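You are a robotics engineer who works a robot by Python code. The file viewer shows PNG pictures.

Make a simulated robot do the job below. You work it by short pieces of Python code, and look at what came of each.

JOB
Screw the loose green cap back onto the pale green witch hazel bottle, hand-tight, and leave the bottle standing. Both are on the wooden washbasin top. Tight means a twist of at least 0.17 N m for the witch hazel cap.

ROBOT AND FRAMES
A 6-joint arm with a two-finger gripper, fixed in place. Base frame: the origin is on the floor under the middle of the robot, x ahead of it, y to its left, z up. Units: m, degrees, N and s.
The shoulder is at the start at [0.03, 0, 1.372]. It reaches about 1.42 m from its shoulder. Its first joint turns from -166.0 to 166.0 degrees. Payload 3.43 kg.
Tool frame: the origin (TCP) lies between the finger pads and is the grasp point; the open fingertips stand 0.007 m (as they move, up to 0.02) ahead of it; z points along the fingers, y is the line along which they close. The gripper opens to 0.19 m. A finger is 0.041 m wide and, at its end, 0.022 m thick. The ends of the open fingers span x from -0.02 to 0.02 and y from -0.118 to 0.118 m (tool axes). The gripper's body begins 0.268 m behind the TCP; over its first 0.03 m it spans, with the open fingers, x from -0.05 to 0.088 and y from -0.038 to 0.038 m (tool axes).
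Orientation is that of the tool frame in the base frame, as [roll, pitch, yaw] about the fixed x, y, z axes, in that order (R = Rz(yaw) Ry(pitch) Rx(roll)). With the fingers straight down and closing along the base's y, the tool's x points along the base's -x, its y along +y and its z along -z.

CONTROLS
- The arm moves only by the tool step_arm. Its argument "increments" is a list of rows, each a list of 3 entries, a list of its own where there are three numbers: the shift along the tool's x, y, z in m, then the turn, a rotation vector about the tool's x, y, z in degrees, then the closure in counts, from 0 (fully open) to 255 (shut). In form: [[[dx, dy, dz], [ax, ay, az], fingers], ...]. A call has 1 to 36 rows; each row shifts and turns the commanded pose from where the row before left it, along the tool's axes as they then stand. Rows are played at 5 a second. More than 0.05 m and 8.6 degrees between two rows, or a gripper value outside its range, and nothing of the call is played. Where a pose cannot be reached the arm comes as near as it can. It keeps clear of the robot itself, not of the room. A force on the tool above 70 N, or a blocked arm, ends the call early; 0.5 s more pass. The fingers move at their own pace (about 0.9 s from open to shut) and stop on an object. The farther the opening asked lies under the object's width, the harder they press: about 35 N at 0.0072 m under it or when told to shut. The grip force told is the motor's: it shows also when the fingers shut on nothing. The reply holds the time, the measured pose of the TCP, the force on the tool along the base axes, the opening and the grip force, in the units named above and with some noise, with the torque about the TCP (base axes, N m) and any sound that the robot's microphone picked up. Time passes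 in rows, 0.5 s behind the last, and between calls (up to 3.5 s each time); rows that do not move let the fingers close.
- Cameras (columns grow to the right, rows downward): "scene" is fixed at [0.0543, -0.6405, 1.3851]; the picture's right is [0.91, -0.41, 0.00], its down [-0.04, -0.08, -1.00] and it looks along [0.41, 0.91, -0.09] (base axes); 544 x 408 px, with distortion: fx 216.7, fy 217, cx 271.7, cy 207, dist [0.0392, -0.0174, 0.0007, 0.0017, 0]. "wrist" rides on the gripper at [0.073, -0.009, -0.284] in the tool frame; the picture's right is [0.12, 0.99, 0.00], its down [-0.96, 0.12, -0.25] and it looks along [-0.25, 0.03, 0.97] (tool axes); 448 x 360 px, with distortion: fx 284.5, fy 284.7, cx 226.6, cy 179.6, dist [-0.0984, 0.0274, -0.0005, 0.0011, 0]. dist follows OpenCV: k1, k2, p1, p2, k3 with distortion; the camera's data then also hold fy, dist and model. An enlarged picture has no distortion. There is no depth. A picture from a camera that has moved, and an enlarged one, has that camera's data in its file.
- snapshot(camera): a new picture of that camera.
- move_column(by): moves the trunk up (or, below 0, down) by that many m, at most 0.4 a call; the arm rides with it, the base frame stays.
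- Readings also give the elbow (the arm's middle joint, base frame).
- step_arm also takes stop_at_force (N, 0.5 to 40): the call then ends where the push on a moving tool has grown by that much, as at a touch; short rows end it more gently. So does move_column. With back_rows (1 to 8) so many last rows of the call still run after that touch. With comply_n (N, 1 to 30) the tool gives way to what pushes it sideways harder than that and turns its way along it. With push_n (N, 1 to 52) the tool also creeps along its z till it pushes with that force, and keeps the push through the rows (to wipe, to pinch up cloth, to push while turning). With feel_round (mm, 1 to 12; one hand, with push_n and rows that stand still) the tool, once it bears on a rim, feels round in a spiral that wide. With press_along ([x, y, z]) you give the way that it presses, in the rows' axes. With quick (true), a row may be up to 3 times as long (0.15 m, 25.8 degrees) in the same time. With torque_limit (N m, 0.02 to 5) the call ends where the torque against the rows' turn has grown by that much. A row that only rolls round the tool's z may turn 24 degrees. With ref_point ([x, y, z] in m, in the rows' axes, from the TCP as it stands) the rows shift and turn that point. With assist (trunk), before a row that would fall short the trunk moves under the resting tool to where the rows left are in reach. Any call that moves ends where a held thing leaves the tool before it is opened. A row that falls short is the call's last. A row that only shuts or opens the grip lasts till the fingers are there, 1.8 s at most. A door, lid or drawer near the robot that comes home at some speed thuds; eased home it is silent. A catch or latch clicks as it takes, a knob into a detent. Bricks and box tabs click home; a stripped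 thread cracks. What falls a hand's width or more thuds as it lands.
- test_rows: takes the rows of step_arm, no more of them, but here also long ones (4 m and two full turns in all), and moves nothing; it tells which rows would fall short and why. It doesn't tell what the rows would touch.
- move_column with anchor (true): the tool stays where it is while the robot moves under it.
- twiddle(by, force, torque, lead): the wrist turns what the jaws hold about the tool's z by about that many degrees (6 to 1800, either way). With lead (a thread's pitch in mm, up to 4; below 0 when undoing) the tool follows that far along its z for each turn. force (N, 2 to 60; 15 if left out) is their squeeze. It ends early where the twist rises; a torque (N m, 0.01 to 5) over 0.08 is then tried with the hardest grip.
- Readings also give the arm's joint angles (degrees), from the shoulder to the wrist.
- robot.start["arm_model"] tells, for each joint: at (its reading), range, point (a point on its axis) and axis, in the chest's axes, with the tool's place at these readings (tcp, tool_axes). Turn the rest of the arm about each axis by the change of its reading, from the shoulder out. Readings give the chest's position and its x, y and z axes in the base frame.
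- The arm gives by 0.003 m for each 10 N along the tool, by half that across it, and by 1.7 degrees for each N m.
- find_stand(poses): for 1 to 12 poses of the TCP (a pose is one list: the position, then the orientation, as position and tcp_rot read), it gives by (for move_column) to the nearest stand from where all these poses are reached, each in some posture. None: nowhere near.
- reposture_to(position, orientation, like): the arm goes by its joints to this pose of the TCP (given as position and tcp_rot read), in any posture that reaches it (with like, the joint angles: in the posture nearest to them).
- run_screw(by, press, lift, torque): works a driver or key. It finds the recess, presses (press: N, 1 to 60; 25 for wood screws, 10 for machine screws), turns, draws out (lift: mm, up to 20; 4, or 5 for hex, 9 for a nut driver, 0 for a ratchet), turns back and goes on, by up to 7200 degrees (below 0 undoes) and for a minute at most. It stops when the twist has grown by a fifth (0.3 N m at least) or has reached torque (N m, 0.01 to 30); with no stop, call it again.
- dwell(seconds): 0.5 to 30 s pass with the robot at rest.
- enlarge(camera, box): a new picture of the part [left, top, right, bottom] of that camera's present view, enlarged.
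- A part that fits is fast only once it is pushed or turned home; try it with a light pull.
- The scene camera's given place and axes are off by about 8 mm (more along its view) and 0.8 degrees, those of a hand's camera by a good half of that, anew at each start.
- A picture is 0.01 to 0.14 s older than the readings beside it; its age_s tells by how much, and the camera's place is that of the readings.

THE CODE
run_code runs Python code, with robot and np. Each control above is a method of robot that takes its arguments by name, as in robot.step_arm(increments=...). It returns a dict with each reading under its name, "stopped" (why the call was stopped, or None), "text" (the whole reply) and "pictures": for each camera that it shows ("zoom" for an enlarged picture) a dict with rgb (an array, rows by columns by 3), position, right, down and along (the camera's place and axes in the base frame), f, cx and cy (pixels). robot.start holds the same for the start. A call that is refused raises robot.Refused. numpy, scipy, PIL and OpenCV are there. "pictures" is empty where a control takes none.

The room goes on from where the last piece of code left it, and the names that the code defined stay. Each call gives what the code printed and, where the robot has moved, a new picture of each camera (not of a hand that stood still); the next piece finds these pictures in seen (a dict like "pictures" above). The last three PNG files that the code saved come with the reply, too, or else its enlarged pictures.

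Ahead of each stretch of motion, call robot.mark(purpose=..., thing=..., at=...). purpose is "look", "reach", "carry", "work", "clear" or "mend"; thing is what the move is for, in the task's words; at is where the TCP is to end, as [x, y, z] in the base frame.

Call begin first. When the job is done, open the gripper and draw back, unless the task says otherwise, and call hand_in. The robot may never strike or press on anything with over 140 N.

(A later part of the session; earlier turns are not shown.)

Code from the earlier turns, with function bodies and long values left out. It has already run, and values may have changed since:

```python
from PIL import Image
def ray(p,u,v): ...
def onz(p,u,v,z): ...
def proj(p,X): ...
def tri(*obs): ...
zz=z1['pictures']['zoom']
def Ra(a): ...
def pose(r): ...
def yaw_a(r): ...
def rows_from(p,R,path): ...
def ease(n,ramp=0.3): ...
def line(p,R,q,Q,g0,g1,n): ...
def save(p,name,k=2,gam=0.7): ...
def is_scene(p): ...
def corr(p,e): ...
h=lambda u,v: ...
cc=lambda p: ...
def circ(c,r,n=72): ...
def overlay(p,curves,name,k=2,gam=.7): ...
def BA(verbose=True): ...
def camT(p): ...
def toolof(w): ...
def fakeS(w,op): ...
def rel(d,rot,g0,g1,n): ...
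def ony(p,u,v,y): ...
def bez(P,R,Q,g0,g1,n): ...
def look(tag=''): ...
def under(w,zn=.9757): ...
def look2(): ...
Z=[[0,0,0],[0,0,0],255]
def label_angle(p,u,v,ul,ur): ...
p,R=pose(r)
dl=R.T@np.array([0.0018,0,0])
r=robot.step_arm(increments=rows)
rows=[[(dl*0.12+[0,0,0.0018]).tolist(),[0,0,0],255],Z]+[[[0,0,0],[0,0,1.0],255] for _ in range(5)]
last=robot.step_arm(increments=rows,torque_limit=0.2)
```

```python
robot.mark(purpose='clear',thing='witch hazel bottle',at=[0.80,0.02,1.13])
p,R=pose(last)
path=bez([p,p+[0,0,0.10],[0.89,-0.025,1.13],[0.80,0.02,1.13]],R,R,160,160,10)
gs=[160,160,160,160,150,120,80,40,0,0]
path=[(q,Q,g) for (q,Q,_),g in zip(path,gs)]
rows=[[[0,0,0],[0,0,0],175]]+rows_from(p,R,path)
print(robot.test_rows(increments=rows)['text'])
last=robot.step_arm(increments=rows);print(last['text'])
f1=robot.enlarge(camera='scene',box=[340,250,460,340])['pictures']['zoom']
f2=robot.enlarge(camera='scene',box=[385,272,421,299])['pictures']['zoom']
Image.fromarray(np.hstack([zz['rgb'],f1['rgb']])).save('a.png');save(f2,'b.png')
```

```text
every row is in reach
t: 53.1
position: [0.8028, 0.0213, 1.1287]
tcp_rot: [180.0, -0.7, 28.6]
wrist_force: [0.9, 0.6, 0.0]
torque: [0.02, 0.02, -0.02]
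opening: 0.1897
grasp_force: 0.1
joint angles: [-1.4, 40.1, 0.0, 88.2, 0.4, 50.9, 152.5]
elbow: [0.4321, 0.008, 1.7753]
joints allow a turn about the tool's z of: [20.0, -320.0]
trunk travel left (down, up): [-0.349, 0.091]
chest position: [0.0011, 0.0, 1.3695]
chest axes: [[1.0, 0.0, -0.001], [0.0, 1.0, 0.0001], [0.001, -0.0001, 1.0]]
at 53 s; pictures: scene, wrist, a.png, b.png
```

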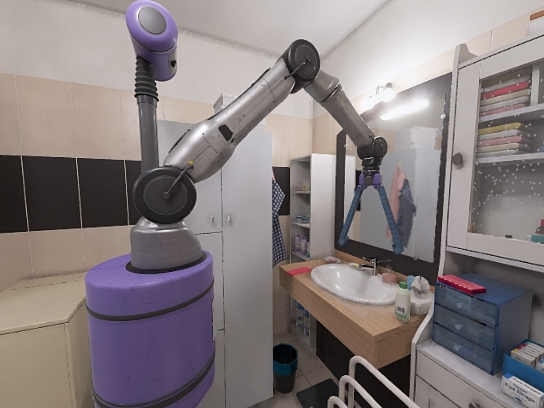

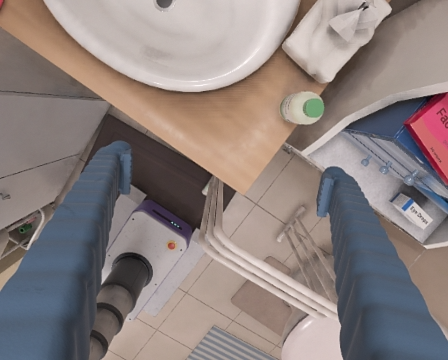

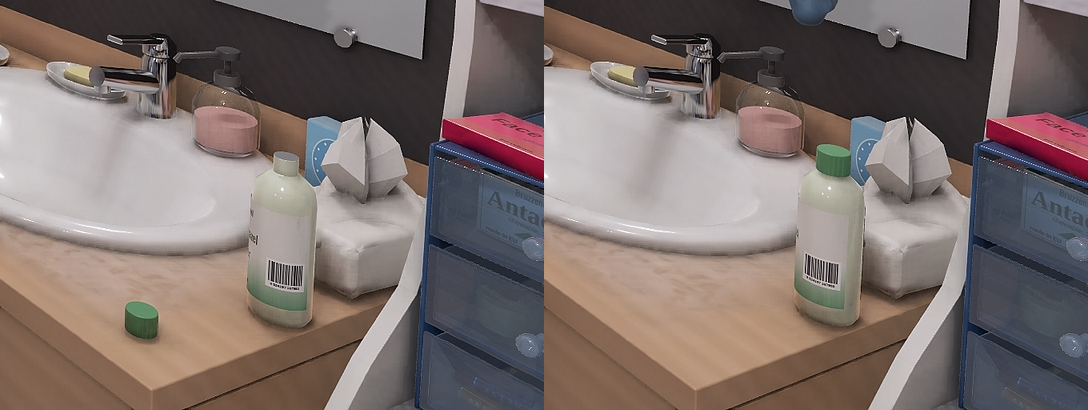

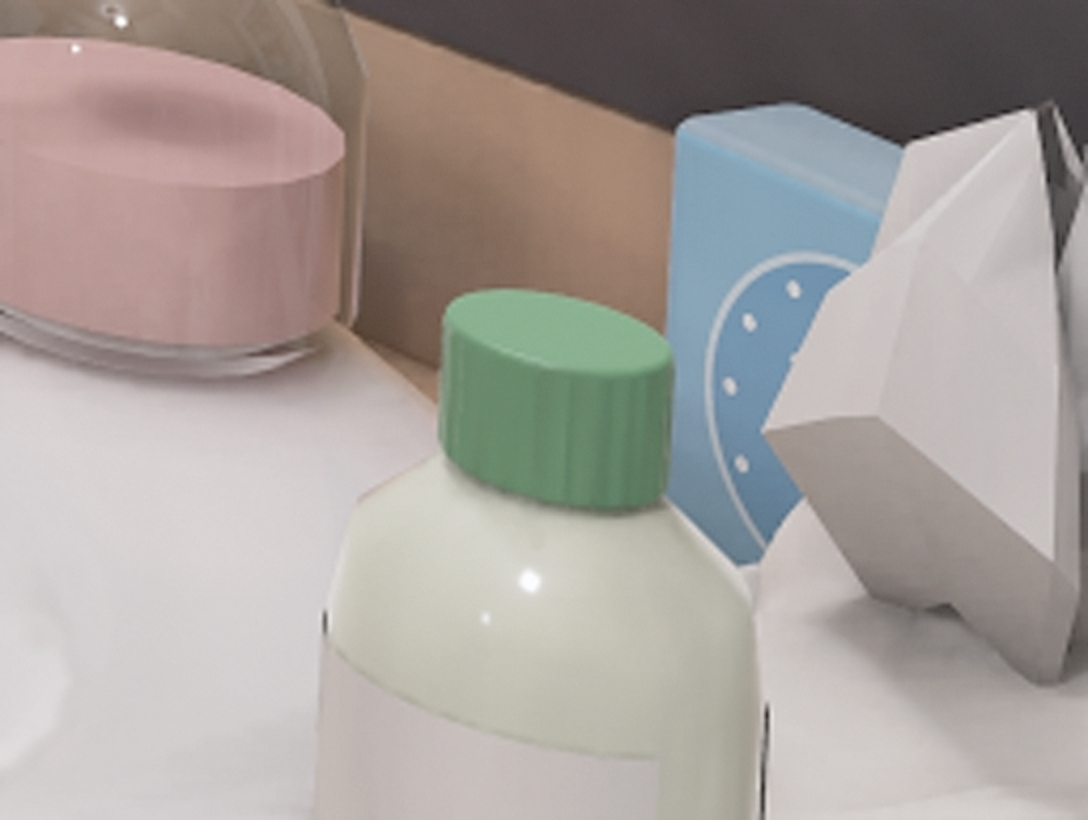

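Request:
hand_in()

```text
Handed in.
```

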